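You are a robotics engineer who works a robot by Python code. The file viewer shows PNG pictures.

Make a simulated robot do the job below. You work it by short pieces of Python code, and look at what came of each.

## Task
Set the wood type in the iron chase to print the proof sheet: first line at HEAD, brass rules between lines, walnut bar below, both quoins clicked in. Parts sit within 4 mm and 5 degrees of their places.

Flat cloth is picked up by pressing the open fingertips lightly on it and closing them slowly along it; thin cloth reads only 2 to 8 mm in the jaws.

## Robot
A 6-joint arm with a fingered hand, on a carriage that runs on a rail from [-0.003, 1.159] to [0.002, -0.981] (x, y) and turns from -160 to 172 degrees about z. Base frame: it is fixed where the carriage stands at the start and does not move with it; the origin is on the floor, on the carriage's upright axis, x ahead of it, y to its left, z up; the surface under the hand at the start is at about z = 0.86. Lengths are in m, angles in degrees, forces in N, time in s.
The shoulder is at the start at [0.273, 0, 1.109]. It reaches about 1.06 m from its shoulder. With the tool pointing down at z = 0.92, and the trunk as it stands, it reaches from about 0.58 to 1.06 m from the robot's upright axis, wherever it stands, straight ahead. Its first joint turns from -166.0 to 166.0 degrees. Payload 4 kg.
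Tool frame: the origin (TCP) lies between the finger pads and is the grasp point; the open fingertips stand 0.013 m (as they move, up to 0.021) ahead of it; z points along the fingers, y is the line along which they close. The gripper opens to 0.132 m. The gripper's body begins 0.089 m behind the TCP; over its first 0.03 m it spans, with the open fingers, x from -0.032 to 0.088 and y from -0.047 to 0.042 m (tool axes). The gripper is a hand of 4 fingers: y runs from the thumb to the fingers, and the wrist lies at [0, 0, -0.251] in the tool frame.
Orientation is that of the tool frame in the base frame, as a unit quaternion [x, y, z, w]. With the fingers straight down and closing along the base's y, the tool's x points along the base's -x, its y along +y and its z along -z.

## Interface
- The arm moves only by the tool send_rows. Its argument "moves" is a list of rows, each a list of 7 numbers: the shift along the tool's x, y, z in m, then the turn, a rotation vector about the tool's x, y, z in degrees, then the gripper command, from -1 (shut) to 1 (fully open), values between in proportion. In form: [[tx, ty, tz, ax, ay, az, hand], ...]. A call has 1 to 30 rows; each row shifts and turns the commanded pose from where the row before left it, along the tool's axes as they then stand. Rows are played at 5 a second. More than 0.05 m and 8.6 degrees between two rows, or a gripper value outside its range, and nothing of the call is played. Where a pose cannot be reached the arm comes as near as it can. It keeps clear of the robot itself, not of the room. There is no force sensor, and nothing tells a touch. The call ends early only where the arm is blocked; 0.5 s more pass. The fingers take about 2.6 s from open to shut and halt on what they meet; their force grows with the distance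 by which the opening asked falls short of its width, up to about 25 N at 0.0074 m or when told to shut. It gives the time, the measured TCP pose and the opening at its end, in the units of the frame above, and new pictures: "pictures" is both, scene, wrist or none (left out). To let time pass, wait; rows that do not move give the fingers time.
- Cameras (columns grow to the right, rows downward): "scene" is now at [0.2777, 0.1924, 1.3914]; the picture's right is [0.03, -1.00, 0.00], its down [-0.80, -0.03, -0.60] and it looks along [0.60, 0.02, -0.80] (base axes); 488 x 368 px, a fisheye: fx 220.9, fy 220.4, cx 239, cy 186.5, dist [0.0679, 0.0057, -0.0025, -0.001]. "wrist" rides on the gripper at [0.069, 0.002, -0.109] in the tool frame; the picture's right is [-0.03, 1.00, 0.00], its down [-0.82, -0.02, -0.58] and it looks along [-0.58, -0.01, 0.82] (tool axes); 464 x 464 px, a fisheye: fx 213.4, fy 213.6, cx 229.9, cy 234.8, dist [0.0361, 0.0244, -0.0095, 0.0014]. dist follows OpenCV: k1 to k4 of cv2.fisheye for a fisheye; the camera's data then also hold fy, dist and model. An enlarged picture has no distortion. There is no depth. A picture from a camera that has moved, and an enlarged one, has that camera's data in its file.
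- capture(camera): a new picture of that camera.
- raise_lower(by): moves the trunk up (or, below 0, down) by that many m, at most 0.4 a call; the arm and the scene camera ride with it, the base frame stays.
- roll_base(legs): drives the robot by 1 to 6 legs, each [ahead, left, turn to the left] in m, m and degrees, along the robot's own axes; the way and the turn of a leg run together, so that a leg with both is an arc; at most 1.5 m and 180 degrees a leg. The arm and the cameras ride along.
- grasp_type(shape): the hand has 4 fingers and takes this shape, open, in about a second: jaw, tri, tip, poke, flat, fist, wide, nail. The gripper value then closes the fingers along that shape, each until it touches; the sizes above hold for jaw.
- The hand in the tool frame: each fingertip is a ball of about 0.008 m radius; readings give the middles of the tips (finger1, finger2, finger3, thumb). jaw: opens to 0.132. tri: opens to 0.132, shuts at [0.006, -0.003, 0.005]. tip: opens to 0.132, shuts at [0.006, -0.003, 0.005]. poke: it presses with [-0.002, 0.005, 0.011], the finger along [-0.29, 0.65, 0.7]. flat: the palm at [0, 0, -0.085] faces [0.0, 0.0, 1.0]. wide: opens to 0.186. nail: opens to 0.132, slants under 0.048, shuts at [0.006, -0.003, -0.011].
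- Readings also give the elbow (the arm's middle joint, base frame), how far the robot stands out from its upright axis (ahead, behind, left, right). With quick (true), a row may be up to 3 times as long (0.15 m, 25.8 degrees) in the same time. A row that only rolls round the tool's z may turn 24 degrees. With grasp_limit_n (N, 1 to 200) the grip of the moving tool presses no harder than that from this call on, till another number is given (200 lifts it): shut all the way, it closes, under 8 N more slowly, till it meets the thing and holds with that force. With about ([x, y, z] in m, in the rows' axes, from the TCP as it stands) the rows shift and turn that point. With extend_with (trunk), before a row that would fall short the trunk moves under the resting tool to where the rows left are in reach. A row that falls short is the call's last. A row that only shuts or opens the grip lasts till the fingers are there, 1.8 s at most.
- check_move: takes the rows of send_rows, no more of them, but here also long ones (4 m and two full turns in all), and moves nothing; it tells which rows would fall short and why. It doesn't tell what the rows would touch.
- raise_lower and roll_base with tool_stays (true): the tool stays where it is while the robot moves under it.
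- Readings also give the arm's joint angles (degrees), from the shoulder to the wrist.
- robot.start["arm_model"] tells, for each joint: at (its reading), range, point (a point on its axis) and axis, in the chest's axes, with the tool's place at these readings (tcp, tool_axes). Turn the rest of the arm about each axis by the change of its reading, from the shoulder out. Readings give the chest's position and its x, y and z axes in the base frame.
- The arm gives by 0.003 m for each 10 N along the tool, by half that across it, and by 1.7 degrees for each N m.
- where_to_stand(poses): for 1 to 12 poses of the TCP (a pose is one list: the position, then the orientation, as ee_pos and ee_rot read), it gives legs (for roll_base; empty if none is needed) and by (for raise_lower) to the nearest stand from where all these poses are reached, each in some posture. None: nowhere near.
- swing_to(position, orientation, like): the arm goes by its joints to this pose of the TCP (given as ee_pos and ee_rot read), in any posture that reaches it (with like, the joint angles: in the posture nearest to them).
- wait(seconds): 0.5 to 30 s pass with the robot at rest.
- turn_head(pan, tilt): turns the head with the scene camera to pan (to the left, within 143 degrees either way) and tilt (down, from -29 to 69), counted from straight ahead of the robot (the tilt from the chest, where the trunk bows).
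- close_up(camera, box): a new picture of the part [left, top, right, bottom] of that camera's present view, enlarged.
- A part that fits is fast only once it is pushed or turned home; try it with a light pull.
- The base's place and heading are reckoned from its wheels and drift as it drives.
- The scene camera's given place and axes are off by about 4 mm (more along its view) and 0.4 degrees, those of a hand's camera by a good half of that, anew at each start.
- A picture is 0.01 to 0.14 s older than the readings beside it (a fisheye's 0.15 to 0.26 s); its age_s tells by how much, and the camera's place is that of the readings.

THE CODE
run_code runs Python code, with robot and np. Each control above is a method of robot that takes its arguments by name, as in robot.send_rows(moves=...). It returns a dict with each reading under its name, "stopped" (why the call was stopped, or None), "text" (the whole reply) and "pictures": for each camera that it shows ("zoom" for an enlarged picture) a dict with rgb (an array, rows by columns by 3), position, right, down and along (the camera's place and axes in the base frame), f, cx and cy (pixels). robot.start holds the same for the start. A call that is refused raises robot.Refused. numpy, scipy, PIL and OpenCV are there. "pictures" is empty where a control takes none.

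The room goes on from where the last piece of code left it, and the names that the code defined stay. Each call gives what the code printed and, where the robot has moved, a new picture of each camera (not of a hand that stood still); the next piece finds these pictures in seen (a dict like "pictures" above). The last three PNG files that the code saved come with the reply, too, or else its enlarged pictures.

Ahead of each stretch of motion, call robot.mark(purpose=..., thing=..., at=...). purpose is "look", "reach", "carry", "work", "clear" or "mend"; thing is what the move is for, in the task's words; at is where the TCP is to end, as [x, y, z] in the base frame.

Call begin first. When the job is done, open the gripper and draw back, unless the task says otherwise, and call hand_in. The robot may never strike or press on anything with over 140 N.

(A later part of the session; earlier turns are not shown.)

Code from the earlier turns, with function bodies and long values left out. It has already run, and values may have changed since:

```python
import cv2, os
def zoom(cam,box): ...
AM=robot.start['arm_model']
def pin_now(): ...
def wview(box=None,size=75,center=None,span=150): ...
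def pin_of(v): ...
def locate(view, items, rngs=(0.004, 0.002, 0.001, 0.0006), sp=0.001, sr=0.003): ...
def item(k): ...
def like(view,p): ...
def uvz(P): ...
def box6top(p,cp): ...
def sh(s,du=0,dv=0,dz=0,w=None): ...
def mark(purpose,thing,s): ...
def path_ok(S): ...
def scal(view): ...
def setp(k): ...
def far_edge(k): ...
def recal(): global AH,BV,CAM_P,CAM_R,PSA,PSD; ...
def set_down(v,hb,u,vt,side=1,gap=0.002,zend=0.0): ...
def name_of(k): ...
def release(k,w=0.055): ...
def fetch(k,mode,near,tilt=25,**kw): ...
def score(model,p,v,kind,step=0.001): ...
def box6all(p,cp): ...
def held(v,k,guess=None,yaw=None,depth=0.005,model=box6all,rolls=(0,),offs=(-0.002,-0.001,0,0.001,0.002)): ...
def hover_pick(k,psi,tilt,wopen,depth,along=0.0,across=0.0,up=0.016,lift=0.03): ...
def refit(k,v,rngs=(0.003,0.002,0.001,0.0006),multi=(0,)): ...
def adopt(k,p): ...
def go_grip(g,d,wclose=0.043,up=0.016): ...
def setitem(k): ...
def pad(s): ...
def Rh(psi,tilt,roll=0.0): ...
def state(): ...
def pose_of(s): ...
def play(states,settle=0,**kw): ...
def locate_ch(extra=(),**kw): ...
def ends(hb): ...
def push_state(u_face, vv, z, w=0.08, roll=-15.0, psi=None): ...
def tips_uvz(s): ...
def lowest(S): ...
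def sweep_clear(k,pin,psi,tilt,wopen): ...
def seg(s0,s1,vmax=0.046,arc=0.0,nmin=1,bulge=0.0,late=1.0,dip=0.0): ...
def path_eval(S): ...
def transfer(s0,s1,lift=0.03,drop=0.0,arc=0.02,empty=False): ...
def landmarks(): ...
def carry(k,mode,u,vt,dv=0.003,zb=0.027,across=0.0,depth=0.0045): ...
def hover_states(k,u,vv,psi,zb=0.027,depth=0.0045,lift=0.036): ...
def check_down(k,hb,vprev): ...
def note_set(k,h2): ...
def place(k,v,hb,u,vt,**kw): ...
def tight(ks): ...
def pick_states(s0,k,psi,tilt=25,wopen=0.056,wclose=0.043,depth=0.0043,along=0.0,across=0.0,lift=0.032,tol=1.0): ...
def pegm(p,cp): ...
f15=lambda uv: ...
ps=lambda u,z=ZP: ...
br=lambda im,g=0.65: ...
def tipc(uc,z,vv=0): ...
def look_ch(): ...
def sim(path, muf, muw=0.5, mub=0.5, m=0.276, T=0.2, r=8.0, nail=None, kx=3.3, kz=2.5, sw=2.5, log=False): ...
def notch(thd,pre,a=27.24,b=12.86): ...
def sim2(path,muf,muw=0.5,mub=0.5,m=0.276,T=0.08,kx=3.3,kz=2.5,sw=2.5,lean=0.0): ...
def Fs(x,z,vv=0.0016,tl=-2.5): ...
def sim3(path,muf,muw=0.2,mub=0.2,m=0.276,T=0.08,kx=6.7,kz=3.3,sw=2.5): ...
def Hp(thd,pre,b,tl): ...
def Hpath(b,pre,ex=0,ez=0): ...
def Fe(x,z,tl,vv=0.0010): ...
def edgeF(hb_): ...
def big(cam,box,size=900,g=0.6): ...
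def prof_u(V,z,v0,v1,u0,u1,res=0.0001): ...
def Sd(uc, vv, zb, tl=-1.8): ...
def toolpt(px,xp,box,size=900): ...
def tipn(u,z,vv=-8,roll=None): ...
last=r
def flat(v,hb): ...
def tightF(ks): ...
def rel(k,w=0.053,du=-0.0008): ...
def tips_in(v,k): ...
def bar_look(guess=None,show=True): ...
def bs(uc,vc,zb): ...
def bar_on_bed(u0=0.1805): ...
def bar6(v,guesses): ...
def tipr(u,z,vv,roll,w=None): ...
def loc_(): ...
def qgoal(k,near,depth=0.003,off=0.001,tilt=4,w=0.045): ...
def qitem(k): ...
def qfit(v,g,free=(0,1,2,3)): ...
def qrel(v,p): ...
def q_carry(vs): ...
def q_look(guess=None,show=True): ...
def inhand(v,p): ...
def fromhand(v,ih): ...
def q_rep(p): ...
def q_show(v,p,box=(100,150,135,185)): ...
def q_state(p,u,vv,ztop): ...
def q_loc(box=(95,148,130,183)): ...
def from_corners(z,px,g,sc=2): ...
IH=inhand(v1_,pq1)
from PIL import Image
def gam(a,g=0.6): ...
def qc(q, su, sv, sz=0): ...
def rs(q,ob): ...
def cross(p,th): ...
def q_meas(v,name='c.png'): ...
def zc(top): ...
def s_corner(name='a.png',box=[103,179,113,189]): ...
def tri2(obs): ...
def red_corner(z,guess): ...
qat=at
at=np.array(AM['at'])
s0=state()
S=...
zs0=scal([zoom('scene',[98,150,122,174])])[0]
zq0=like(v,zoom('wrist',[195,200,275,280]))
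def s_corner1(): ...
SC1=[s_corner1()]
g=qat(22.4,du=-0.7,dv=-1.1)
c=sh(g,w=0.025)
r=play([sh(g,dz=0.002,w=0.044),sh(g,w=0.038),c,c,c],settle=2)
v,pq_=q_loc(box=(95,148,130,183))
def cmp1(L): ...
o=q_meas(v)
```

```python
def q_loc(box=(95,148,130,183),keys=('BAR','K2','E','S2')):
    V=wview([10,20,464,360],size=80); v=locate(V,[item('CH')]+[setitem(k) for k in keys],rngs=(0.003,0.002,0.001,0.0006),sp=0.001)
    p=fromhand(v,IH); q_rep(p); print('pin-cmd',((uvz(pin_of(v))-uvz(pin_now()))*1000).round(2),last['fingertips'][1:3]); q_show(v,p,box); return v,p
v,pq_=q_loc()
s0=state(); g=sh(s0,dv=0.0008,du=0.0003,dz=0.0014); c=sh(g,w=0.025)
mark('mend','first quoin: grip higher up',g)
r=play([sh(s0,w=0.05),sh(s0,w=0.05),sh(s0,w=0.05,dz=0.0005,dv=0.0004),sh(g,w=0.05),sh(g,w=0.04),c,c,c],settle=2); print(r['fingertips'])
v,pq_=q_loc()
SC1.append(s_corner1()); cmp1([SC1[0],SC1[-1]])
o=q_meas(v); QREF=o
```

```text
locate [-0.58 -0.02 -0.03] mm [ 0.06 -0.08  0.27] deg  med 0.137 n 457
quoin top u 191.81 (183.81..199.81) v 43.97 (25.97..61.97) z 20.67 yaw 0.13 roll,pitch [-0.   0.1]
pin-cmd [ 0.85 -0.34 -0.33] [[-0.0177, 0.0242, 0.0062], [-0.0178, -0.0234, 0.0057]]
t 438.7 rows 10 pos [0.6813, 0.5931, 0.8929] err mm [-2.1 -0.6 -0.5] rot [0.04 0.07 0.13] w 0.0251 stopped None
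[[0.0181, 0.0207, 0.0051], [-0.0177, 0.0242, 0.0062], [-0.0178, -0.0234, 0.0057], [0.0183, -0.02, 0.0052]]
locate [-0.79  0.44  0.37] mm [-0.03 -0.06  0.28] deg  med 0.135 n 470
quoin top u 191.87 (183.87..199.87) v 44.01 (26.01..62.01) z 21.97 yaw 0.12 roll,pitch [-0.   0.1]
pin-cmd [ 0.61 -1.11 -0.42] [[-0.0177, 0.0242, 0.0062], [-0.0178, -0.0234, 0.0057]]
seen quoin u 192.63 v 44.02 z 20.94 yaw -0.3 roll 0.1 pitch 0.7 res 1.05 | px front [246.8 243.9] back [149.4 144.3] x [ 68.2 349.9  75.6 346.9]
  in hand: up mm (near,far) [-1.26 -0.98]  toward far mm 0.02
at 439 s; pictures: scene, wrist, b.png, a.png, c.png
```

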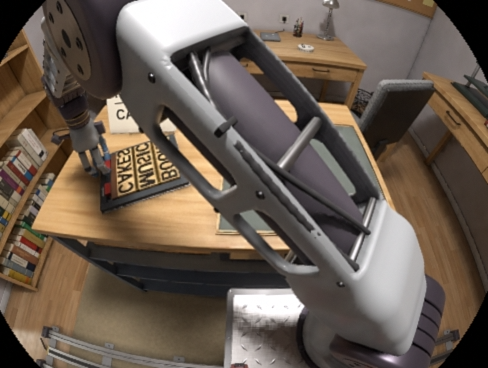

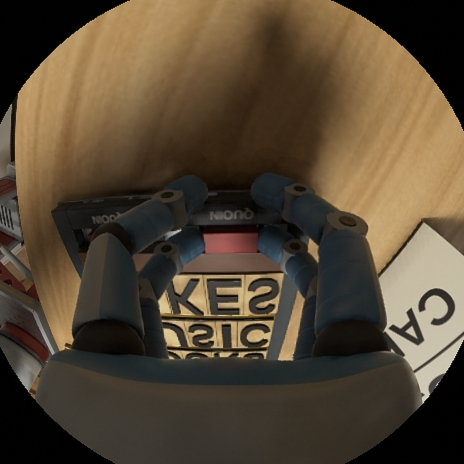

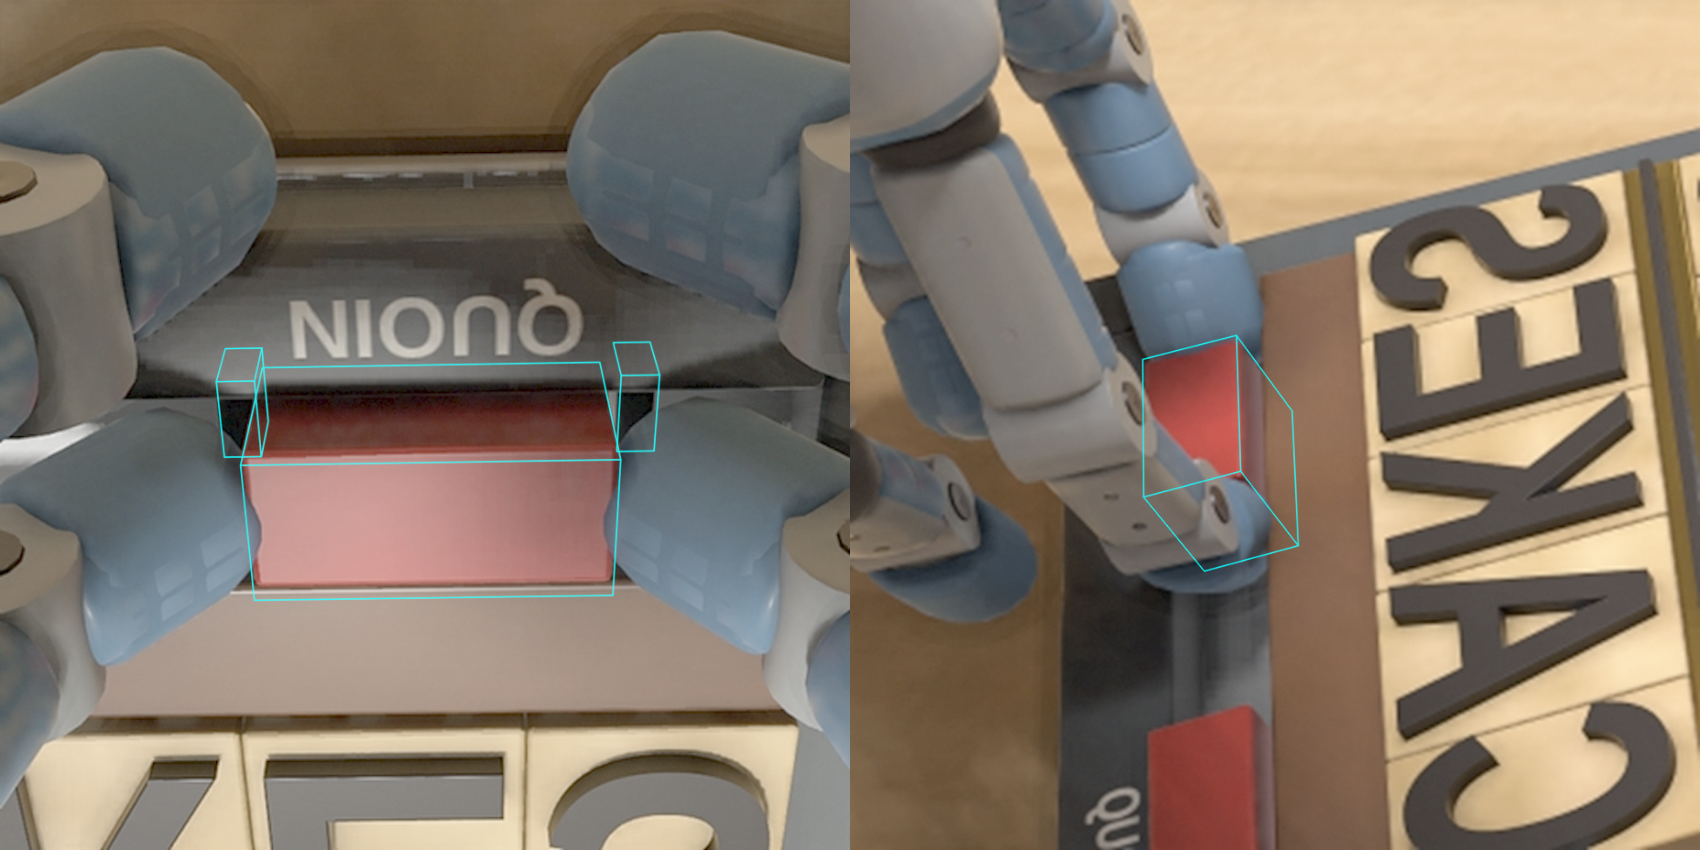

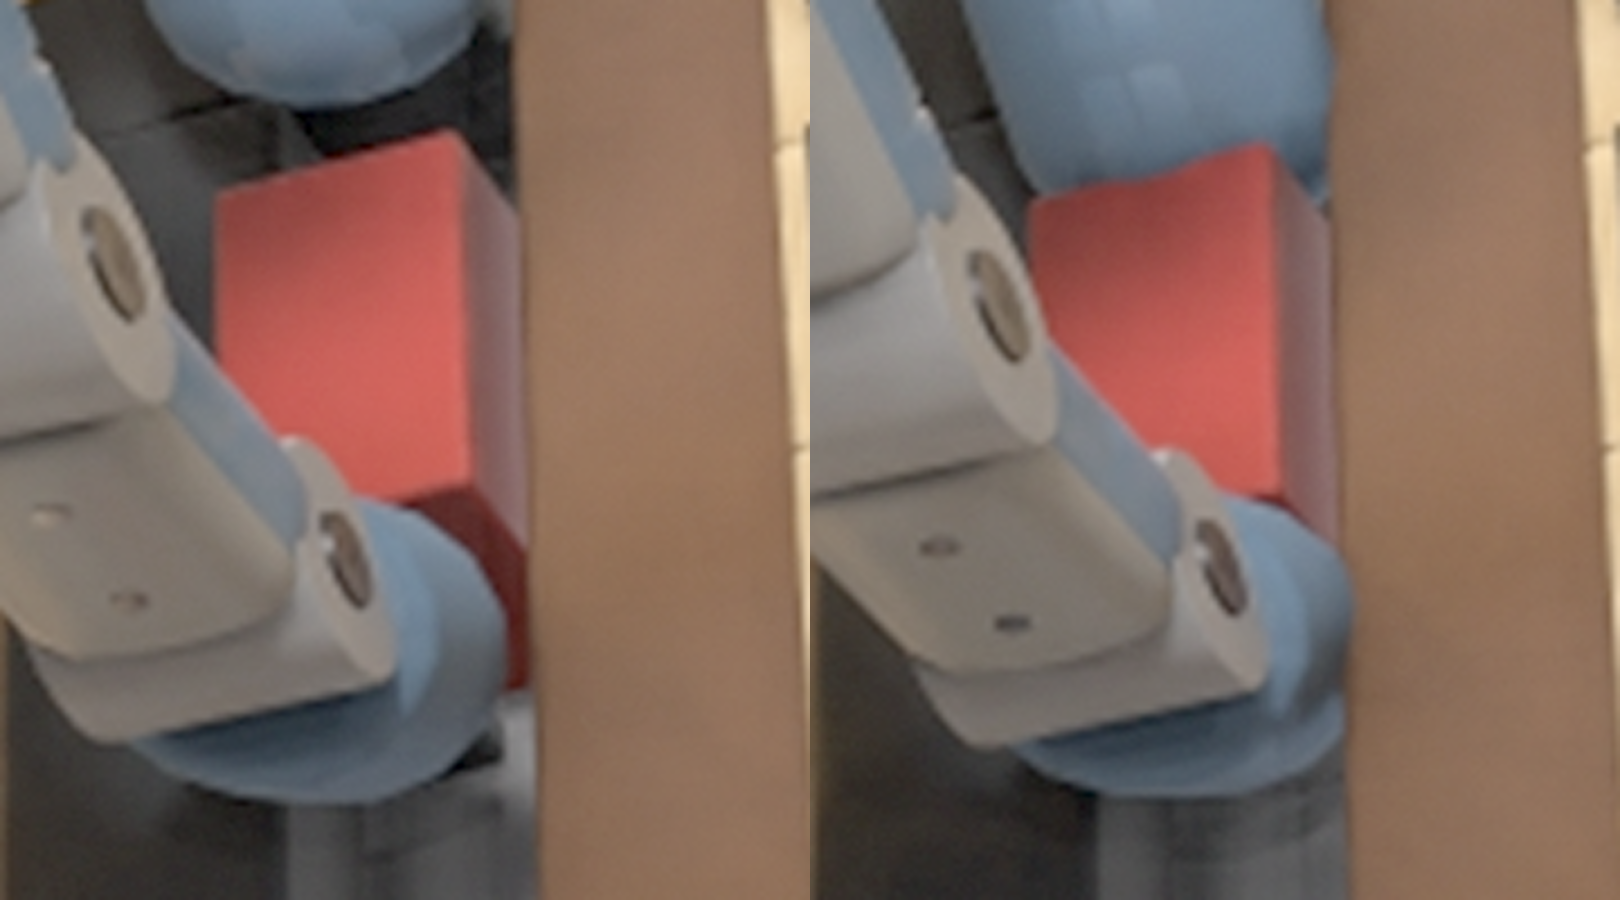

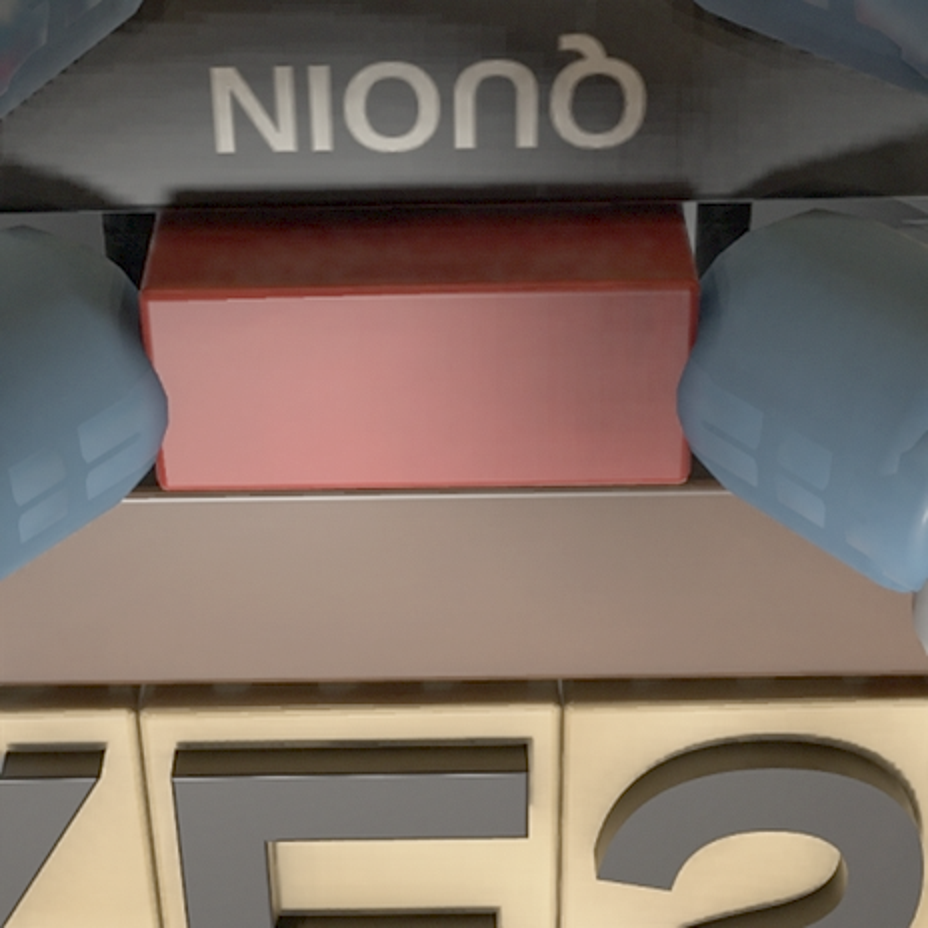

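```python
s_g=sh(state(),dv=0.0007)
S=[sh(s_g,dz=d_) for d_ in(-0.001,-0.004,-0.0075,-0.011,-0.0135)]
mark('work','first quoin: press home',sh(s_g,dz=-0.001))
play(S,settle=3); print(last['fingertips'])
v,pq_=q_loc()
SC1.append(s_corner1()); cmp1([SC1[0],SC1[-2],SC1[-1]])
o=q_meas(v)
```

```text
t 440.8 rows 8 pos [0.6825, 0.5948, 0.8888] err mm [-1.6  0.9  8.9] rot [-0.14 -0.63  0.05] w 0.0264 stopped None
[[0.0181, 0.0207, 0.0051], [-0.0183, 0.0237, 0.005], [-0.0178, -0.0234, 0.0057], [0.0183, -0.02, 0.0052]]
locate [-0.88  1.12 -0.77] mm [-0.05 -0.16  0.01] deg  med 0.157 n 453
quoin top u 192.24 (184.24..200.24) v 45.10 (27.10..63.10) z 19.12 yaw -0.11 roll,pitch [0.5 0.7]
pin-cmd [ 0.97 -0.7  10.22] [[-0.0183, 0.0237, 0.005], [-0.0178, -0.0234, 0.0057]]
seen quoin u 192.55 v 44.62 z 20.26 yaw -0.1 roll 0.4 pitch 3.1 res 0.46 | px front [261.5 257.3] back [160.6 155. ] x [ 62.  348.3  71.3 344. ]
  in hand: up mm (near,far) [2.79 2.6 ]  toward far mm -0.49
at 441 s; pictures: scene, wrist, b.png, a.png, c.png
```

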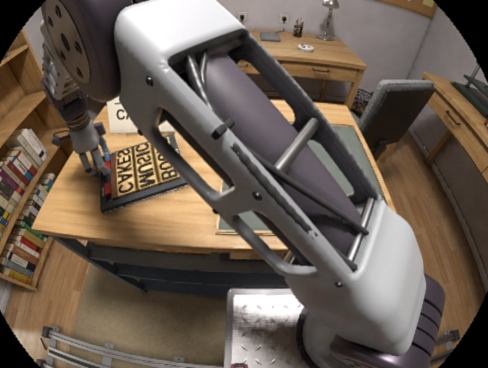

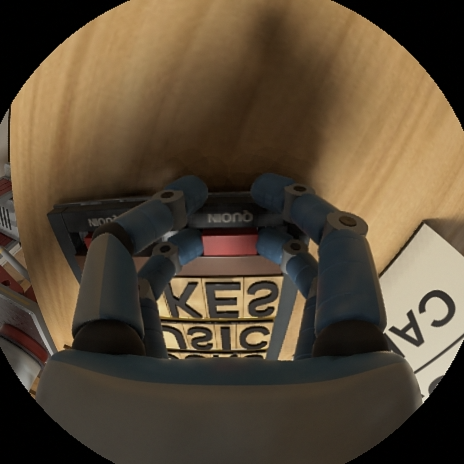

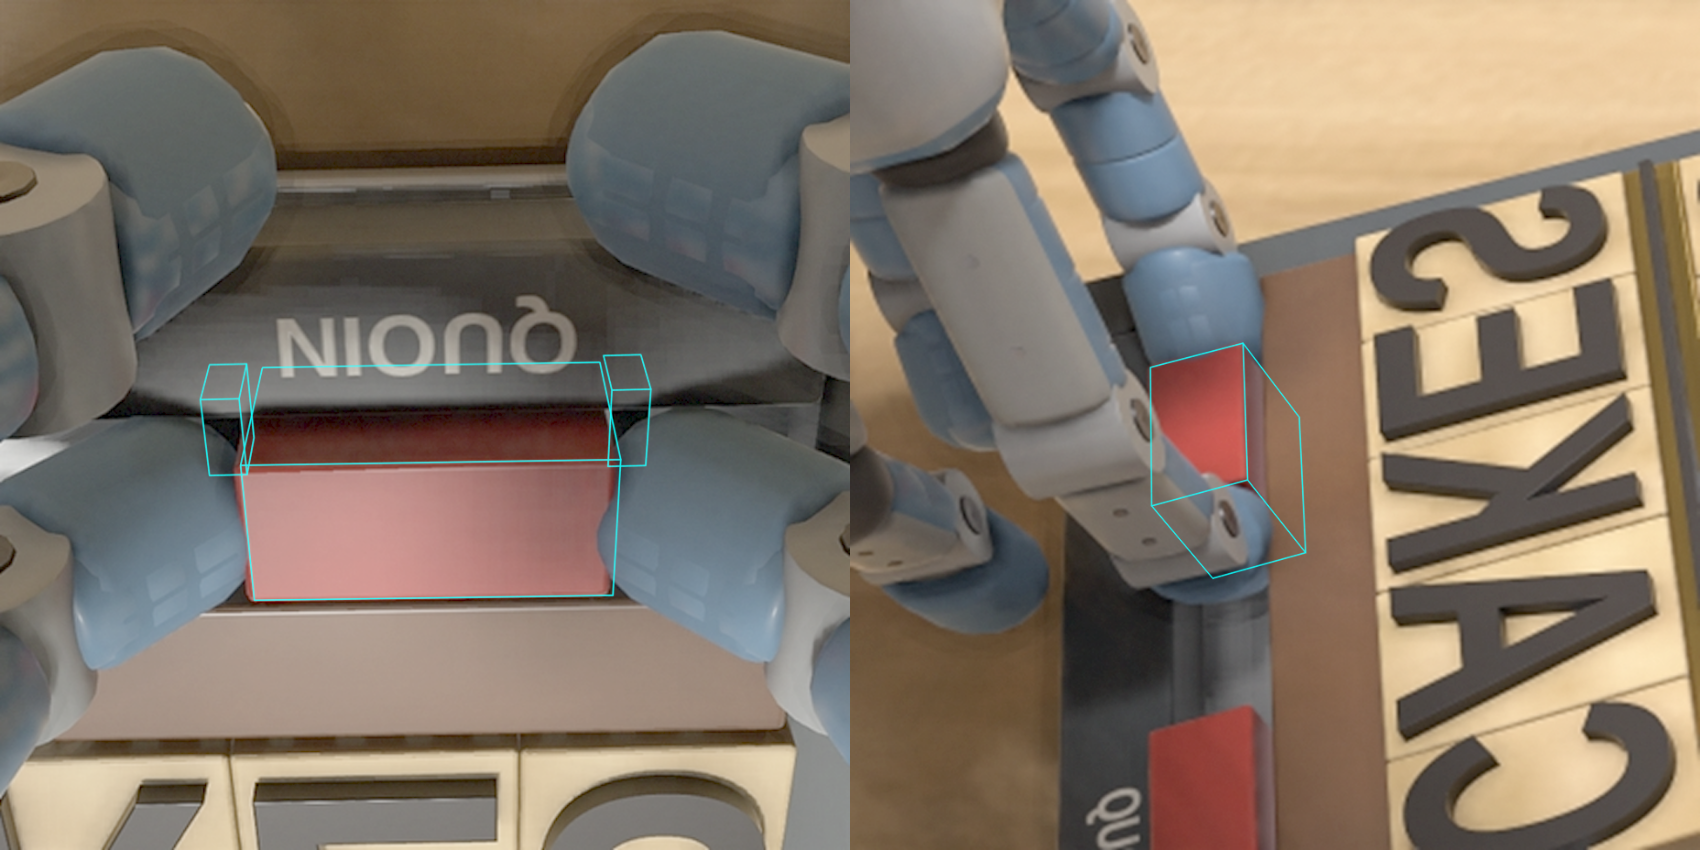

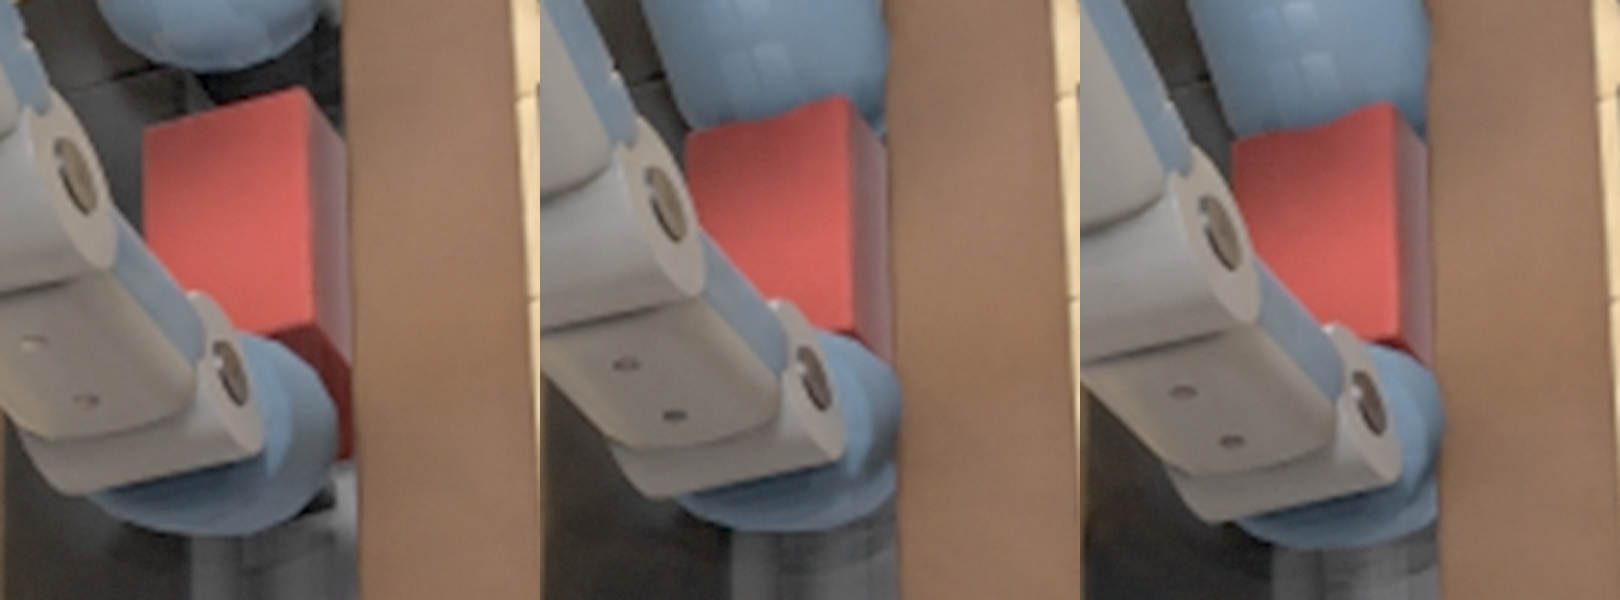

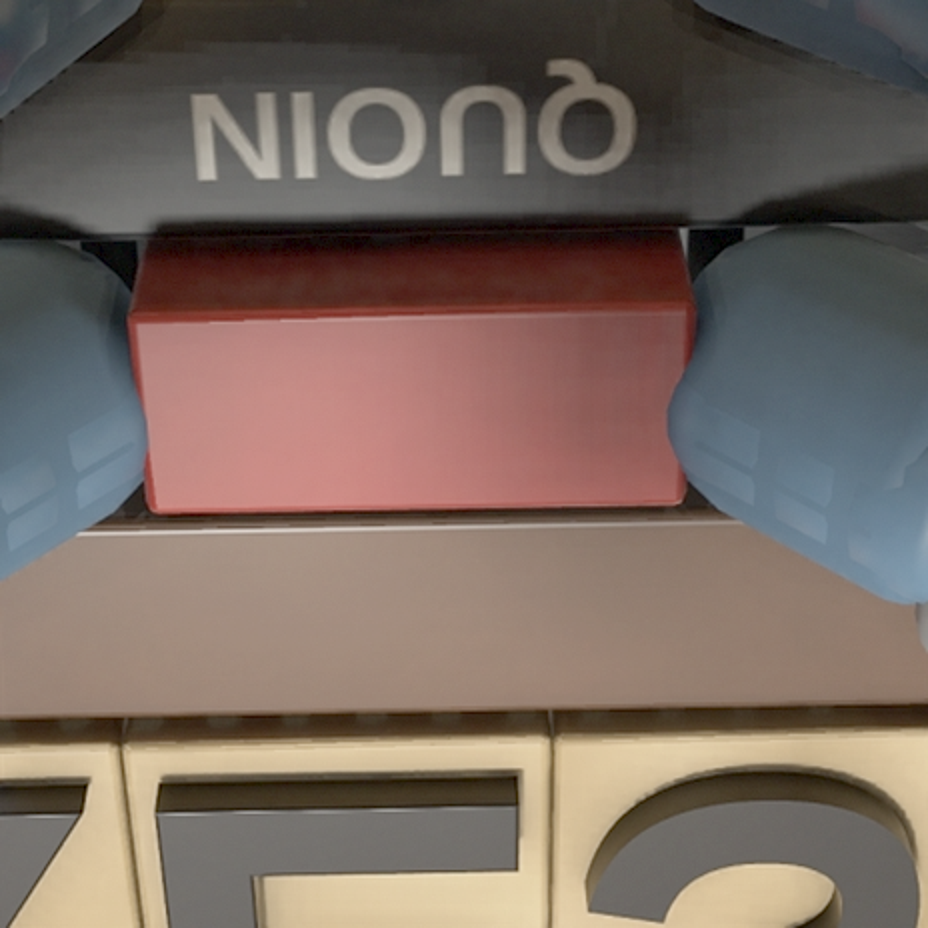

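```python
S=[sh(s_g,dz=d_) for d_ in(-0.0095,-0.0055,-0.002,0.0008)]
mark('work','first quoin: light pull',S[-1])
play(S,settle=3); print(last['fingertips'])
v,pq_=q_loc()
SC1.append(s_corner1()); cmp1([SC1[-3],SC1[-2],SC1[-1]])
o=q_meas(v)
```

```text
t 442.7 rows 7 pos [0.6819, 0.592, 0.8909] err mm [-2.2 -1.9 -3.3] rot [0.27 0.19 0.23] w 0.0244 stopped None
[[0.0181, 0.0207, 0.0051], [-0.0182, 0.023, 0.0058], [-0.0184, -0.0233, 0.0062], [0.0183, -0.02, 0.0052]]
locate [-0.49  0.09 -1.22] mm [-0.   -0.27  0.24] deg  med 0.178 n 438
quoin top u 191.77 (183.77..199.77) v 44.01 (26.01..62.01) z 21.01 yaw 0.07 roll,pitch [0.1 0.2]
pin-cmd [ 0.51 -1.8  -2.18] [[-0.0182, 0.023, 0.0058], [-0.0184, -0.0233, 0.0062]]
seen quoin u 192.34 v 44.13 z 20.08 yaw -0.5 roll 0.4 pitch 3.7 res 0.62 | px front [250.5 247.4] back [149.4 144. ] x [ 68.1 351.4  78.  346.9]
  in hand: up mm (near,far) [0.4  0.34]  toward far mm 0.13
at 443 s; pictures: scene, wrist, b.png, a.png, c.png
```

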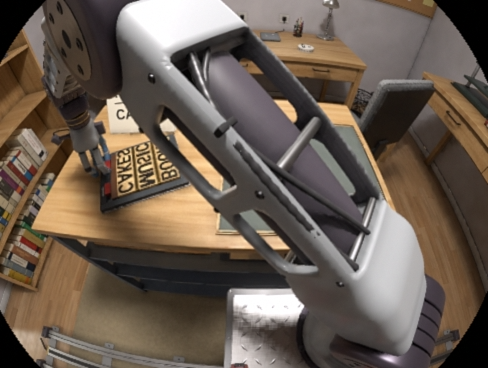

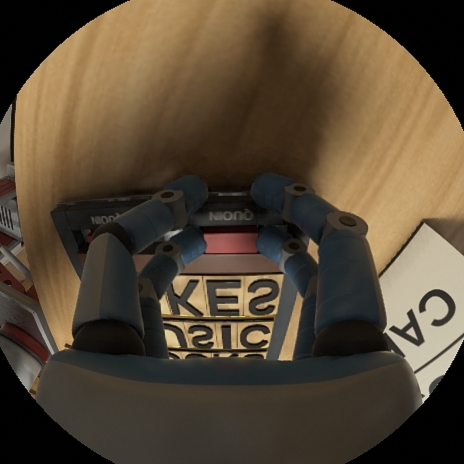

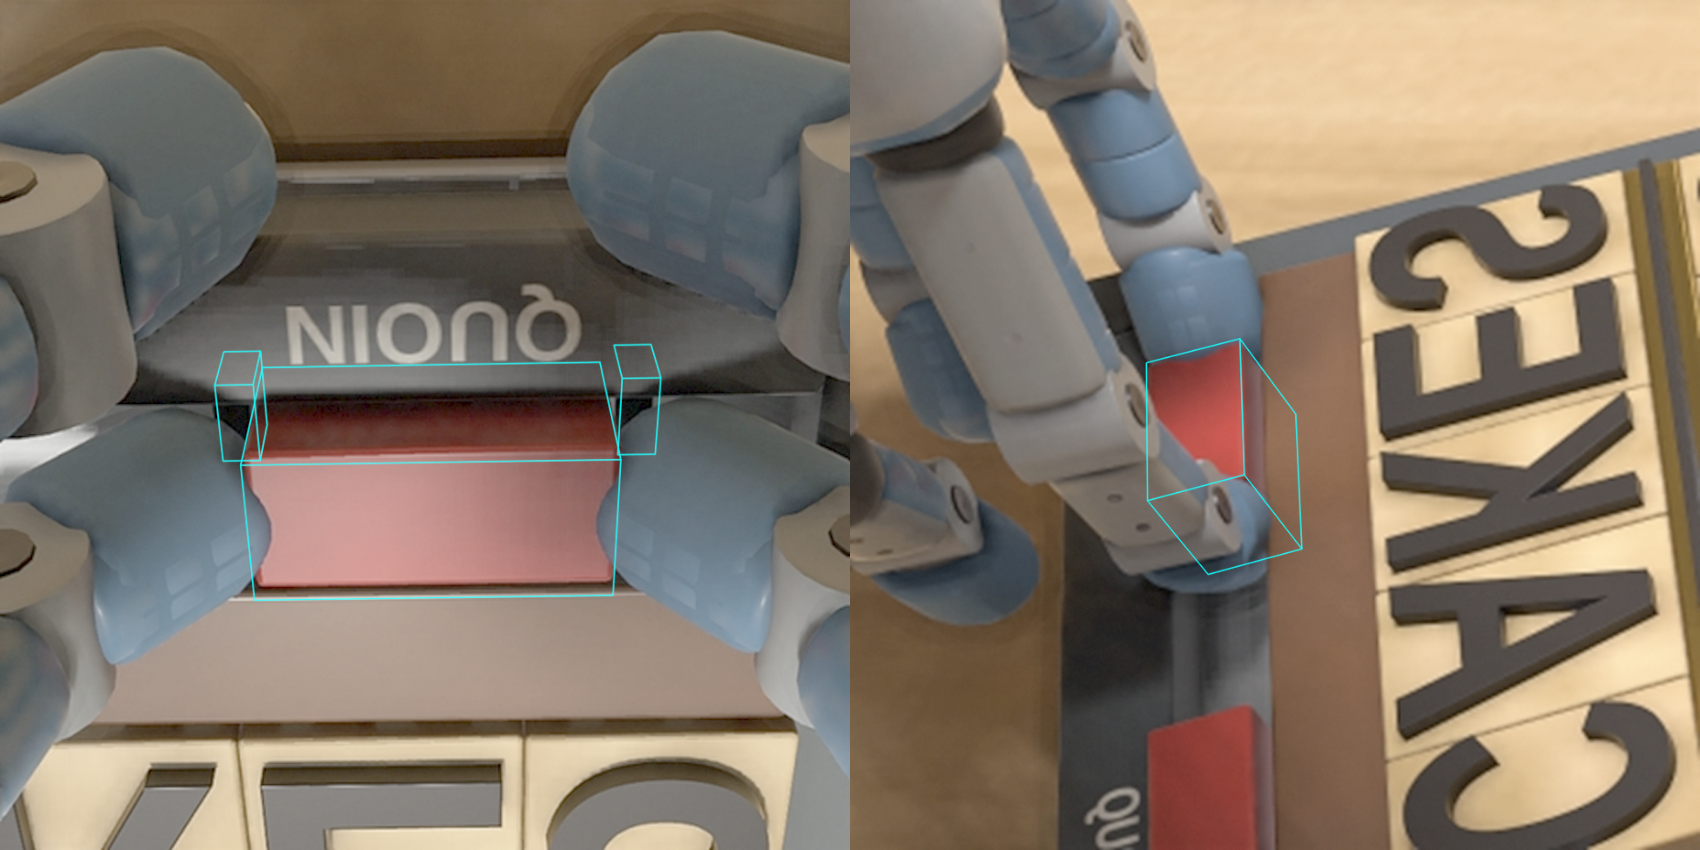

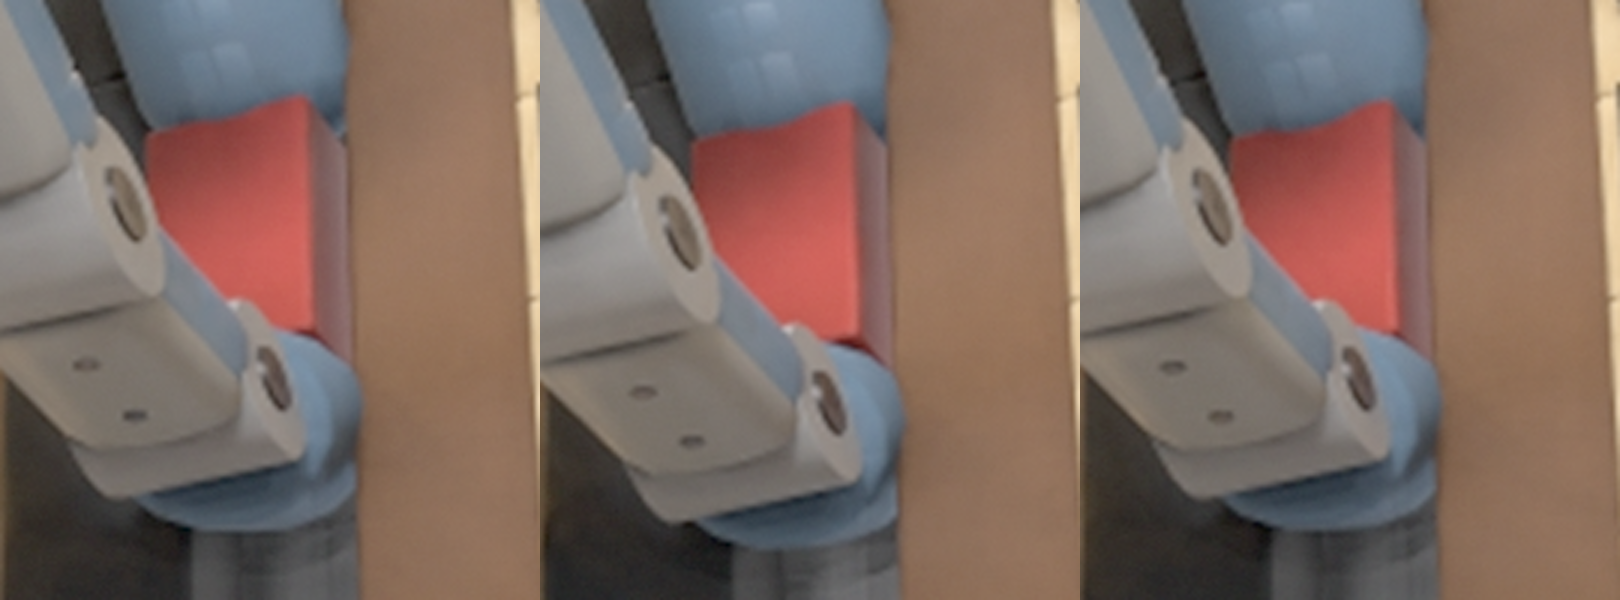

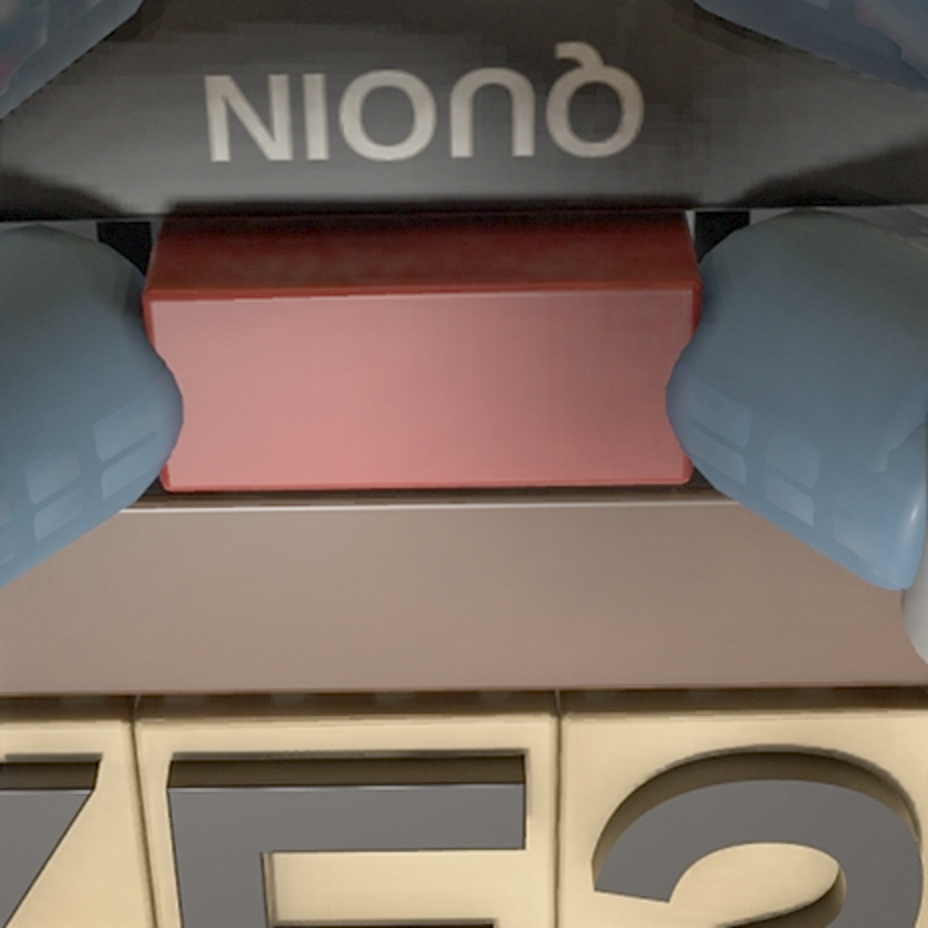

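```python
n=sh(s_g,dz=-0.001); so=sh(s_g,dz=0.0005,w=0.052)
mark('clear','first quoin',sh(so,dz=0.05))
r=play([sh(n,w=0.034),sh(s_g,w=0.045,dz=-0.0003),so,so,so],settle=2); print(r['fingertips'])
v,pq_=q_loc()
SC1.append(s_corner1()); cmp1([SC1[0],SC1[-1]])
zs0=scal([zoom('scene',[98,150,122,174])])[0]; zq0=like(v,zoom('wrist',[195,200,275,280]))
Image.fromarray(gam(zs0['rgb'])).resize((1464,1464),Image.BICUBIC).save('b.png')
Image.fromarray(gam(zq0['rgb'])).resize((1392,1392),Image.BICUBIC).save('c.png')
```

```text
t 445.0 rows 7 pos [0.6825, 0.5934, 0.8929] err mm [-1.6 -0.5 -1. ] rot [0.3  0.04 0.22] w 0.0516 stopped None
[[0.019, 0.034, 0.0047], [-0.0184, 0.0329, 0.0063], [-0.018, -0.033, 0.0044], [0.0193, -0.0342, 0.0046]]
locate [-0.12 -0.29  0.02] mm [ 0.11 -0.1   0.15] deg  med 0.123 n 448
quoin top u 192.25 (184.25..200.25) v 44.36 (26.36..62.36) z 22.63 yaw 0.02 roll,pitch [-0.2  0.3]
pin-cmd [ 1.   -1.45 -0.26] [[-0.0184, 0.0329, 0.0063], [-0.018, -0.033, 0.0044]]
at 445 s; pictures: scene, wrist, a.png, b.png, c.png
```

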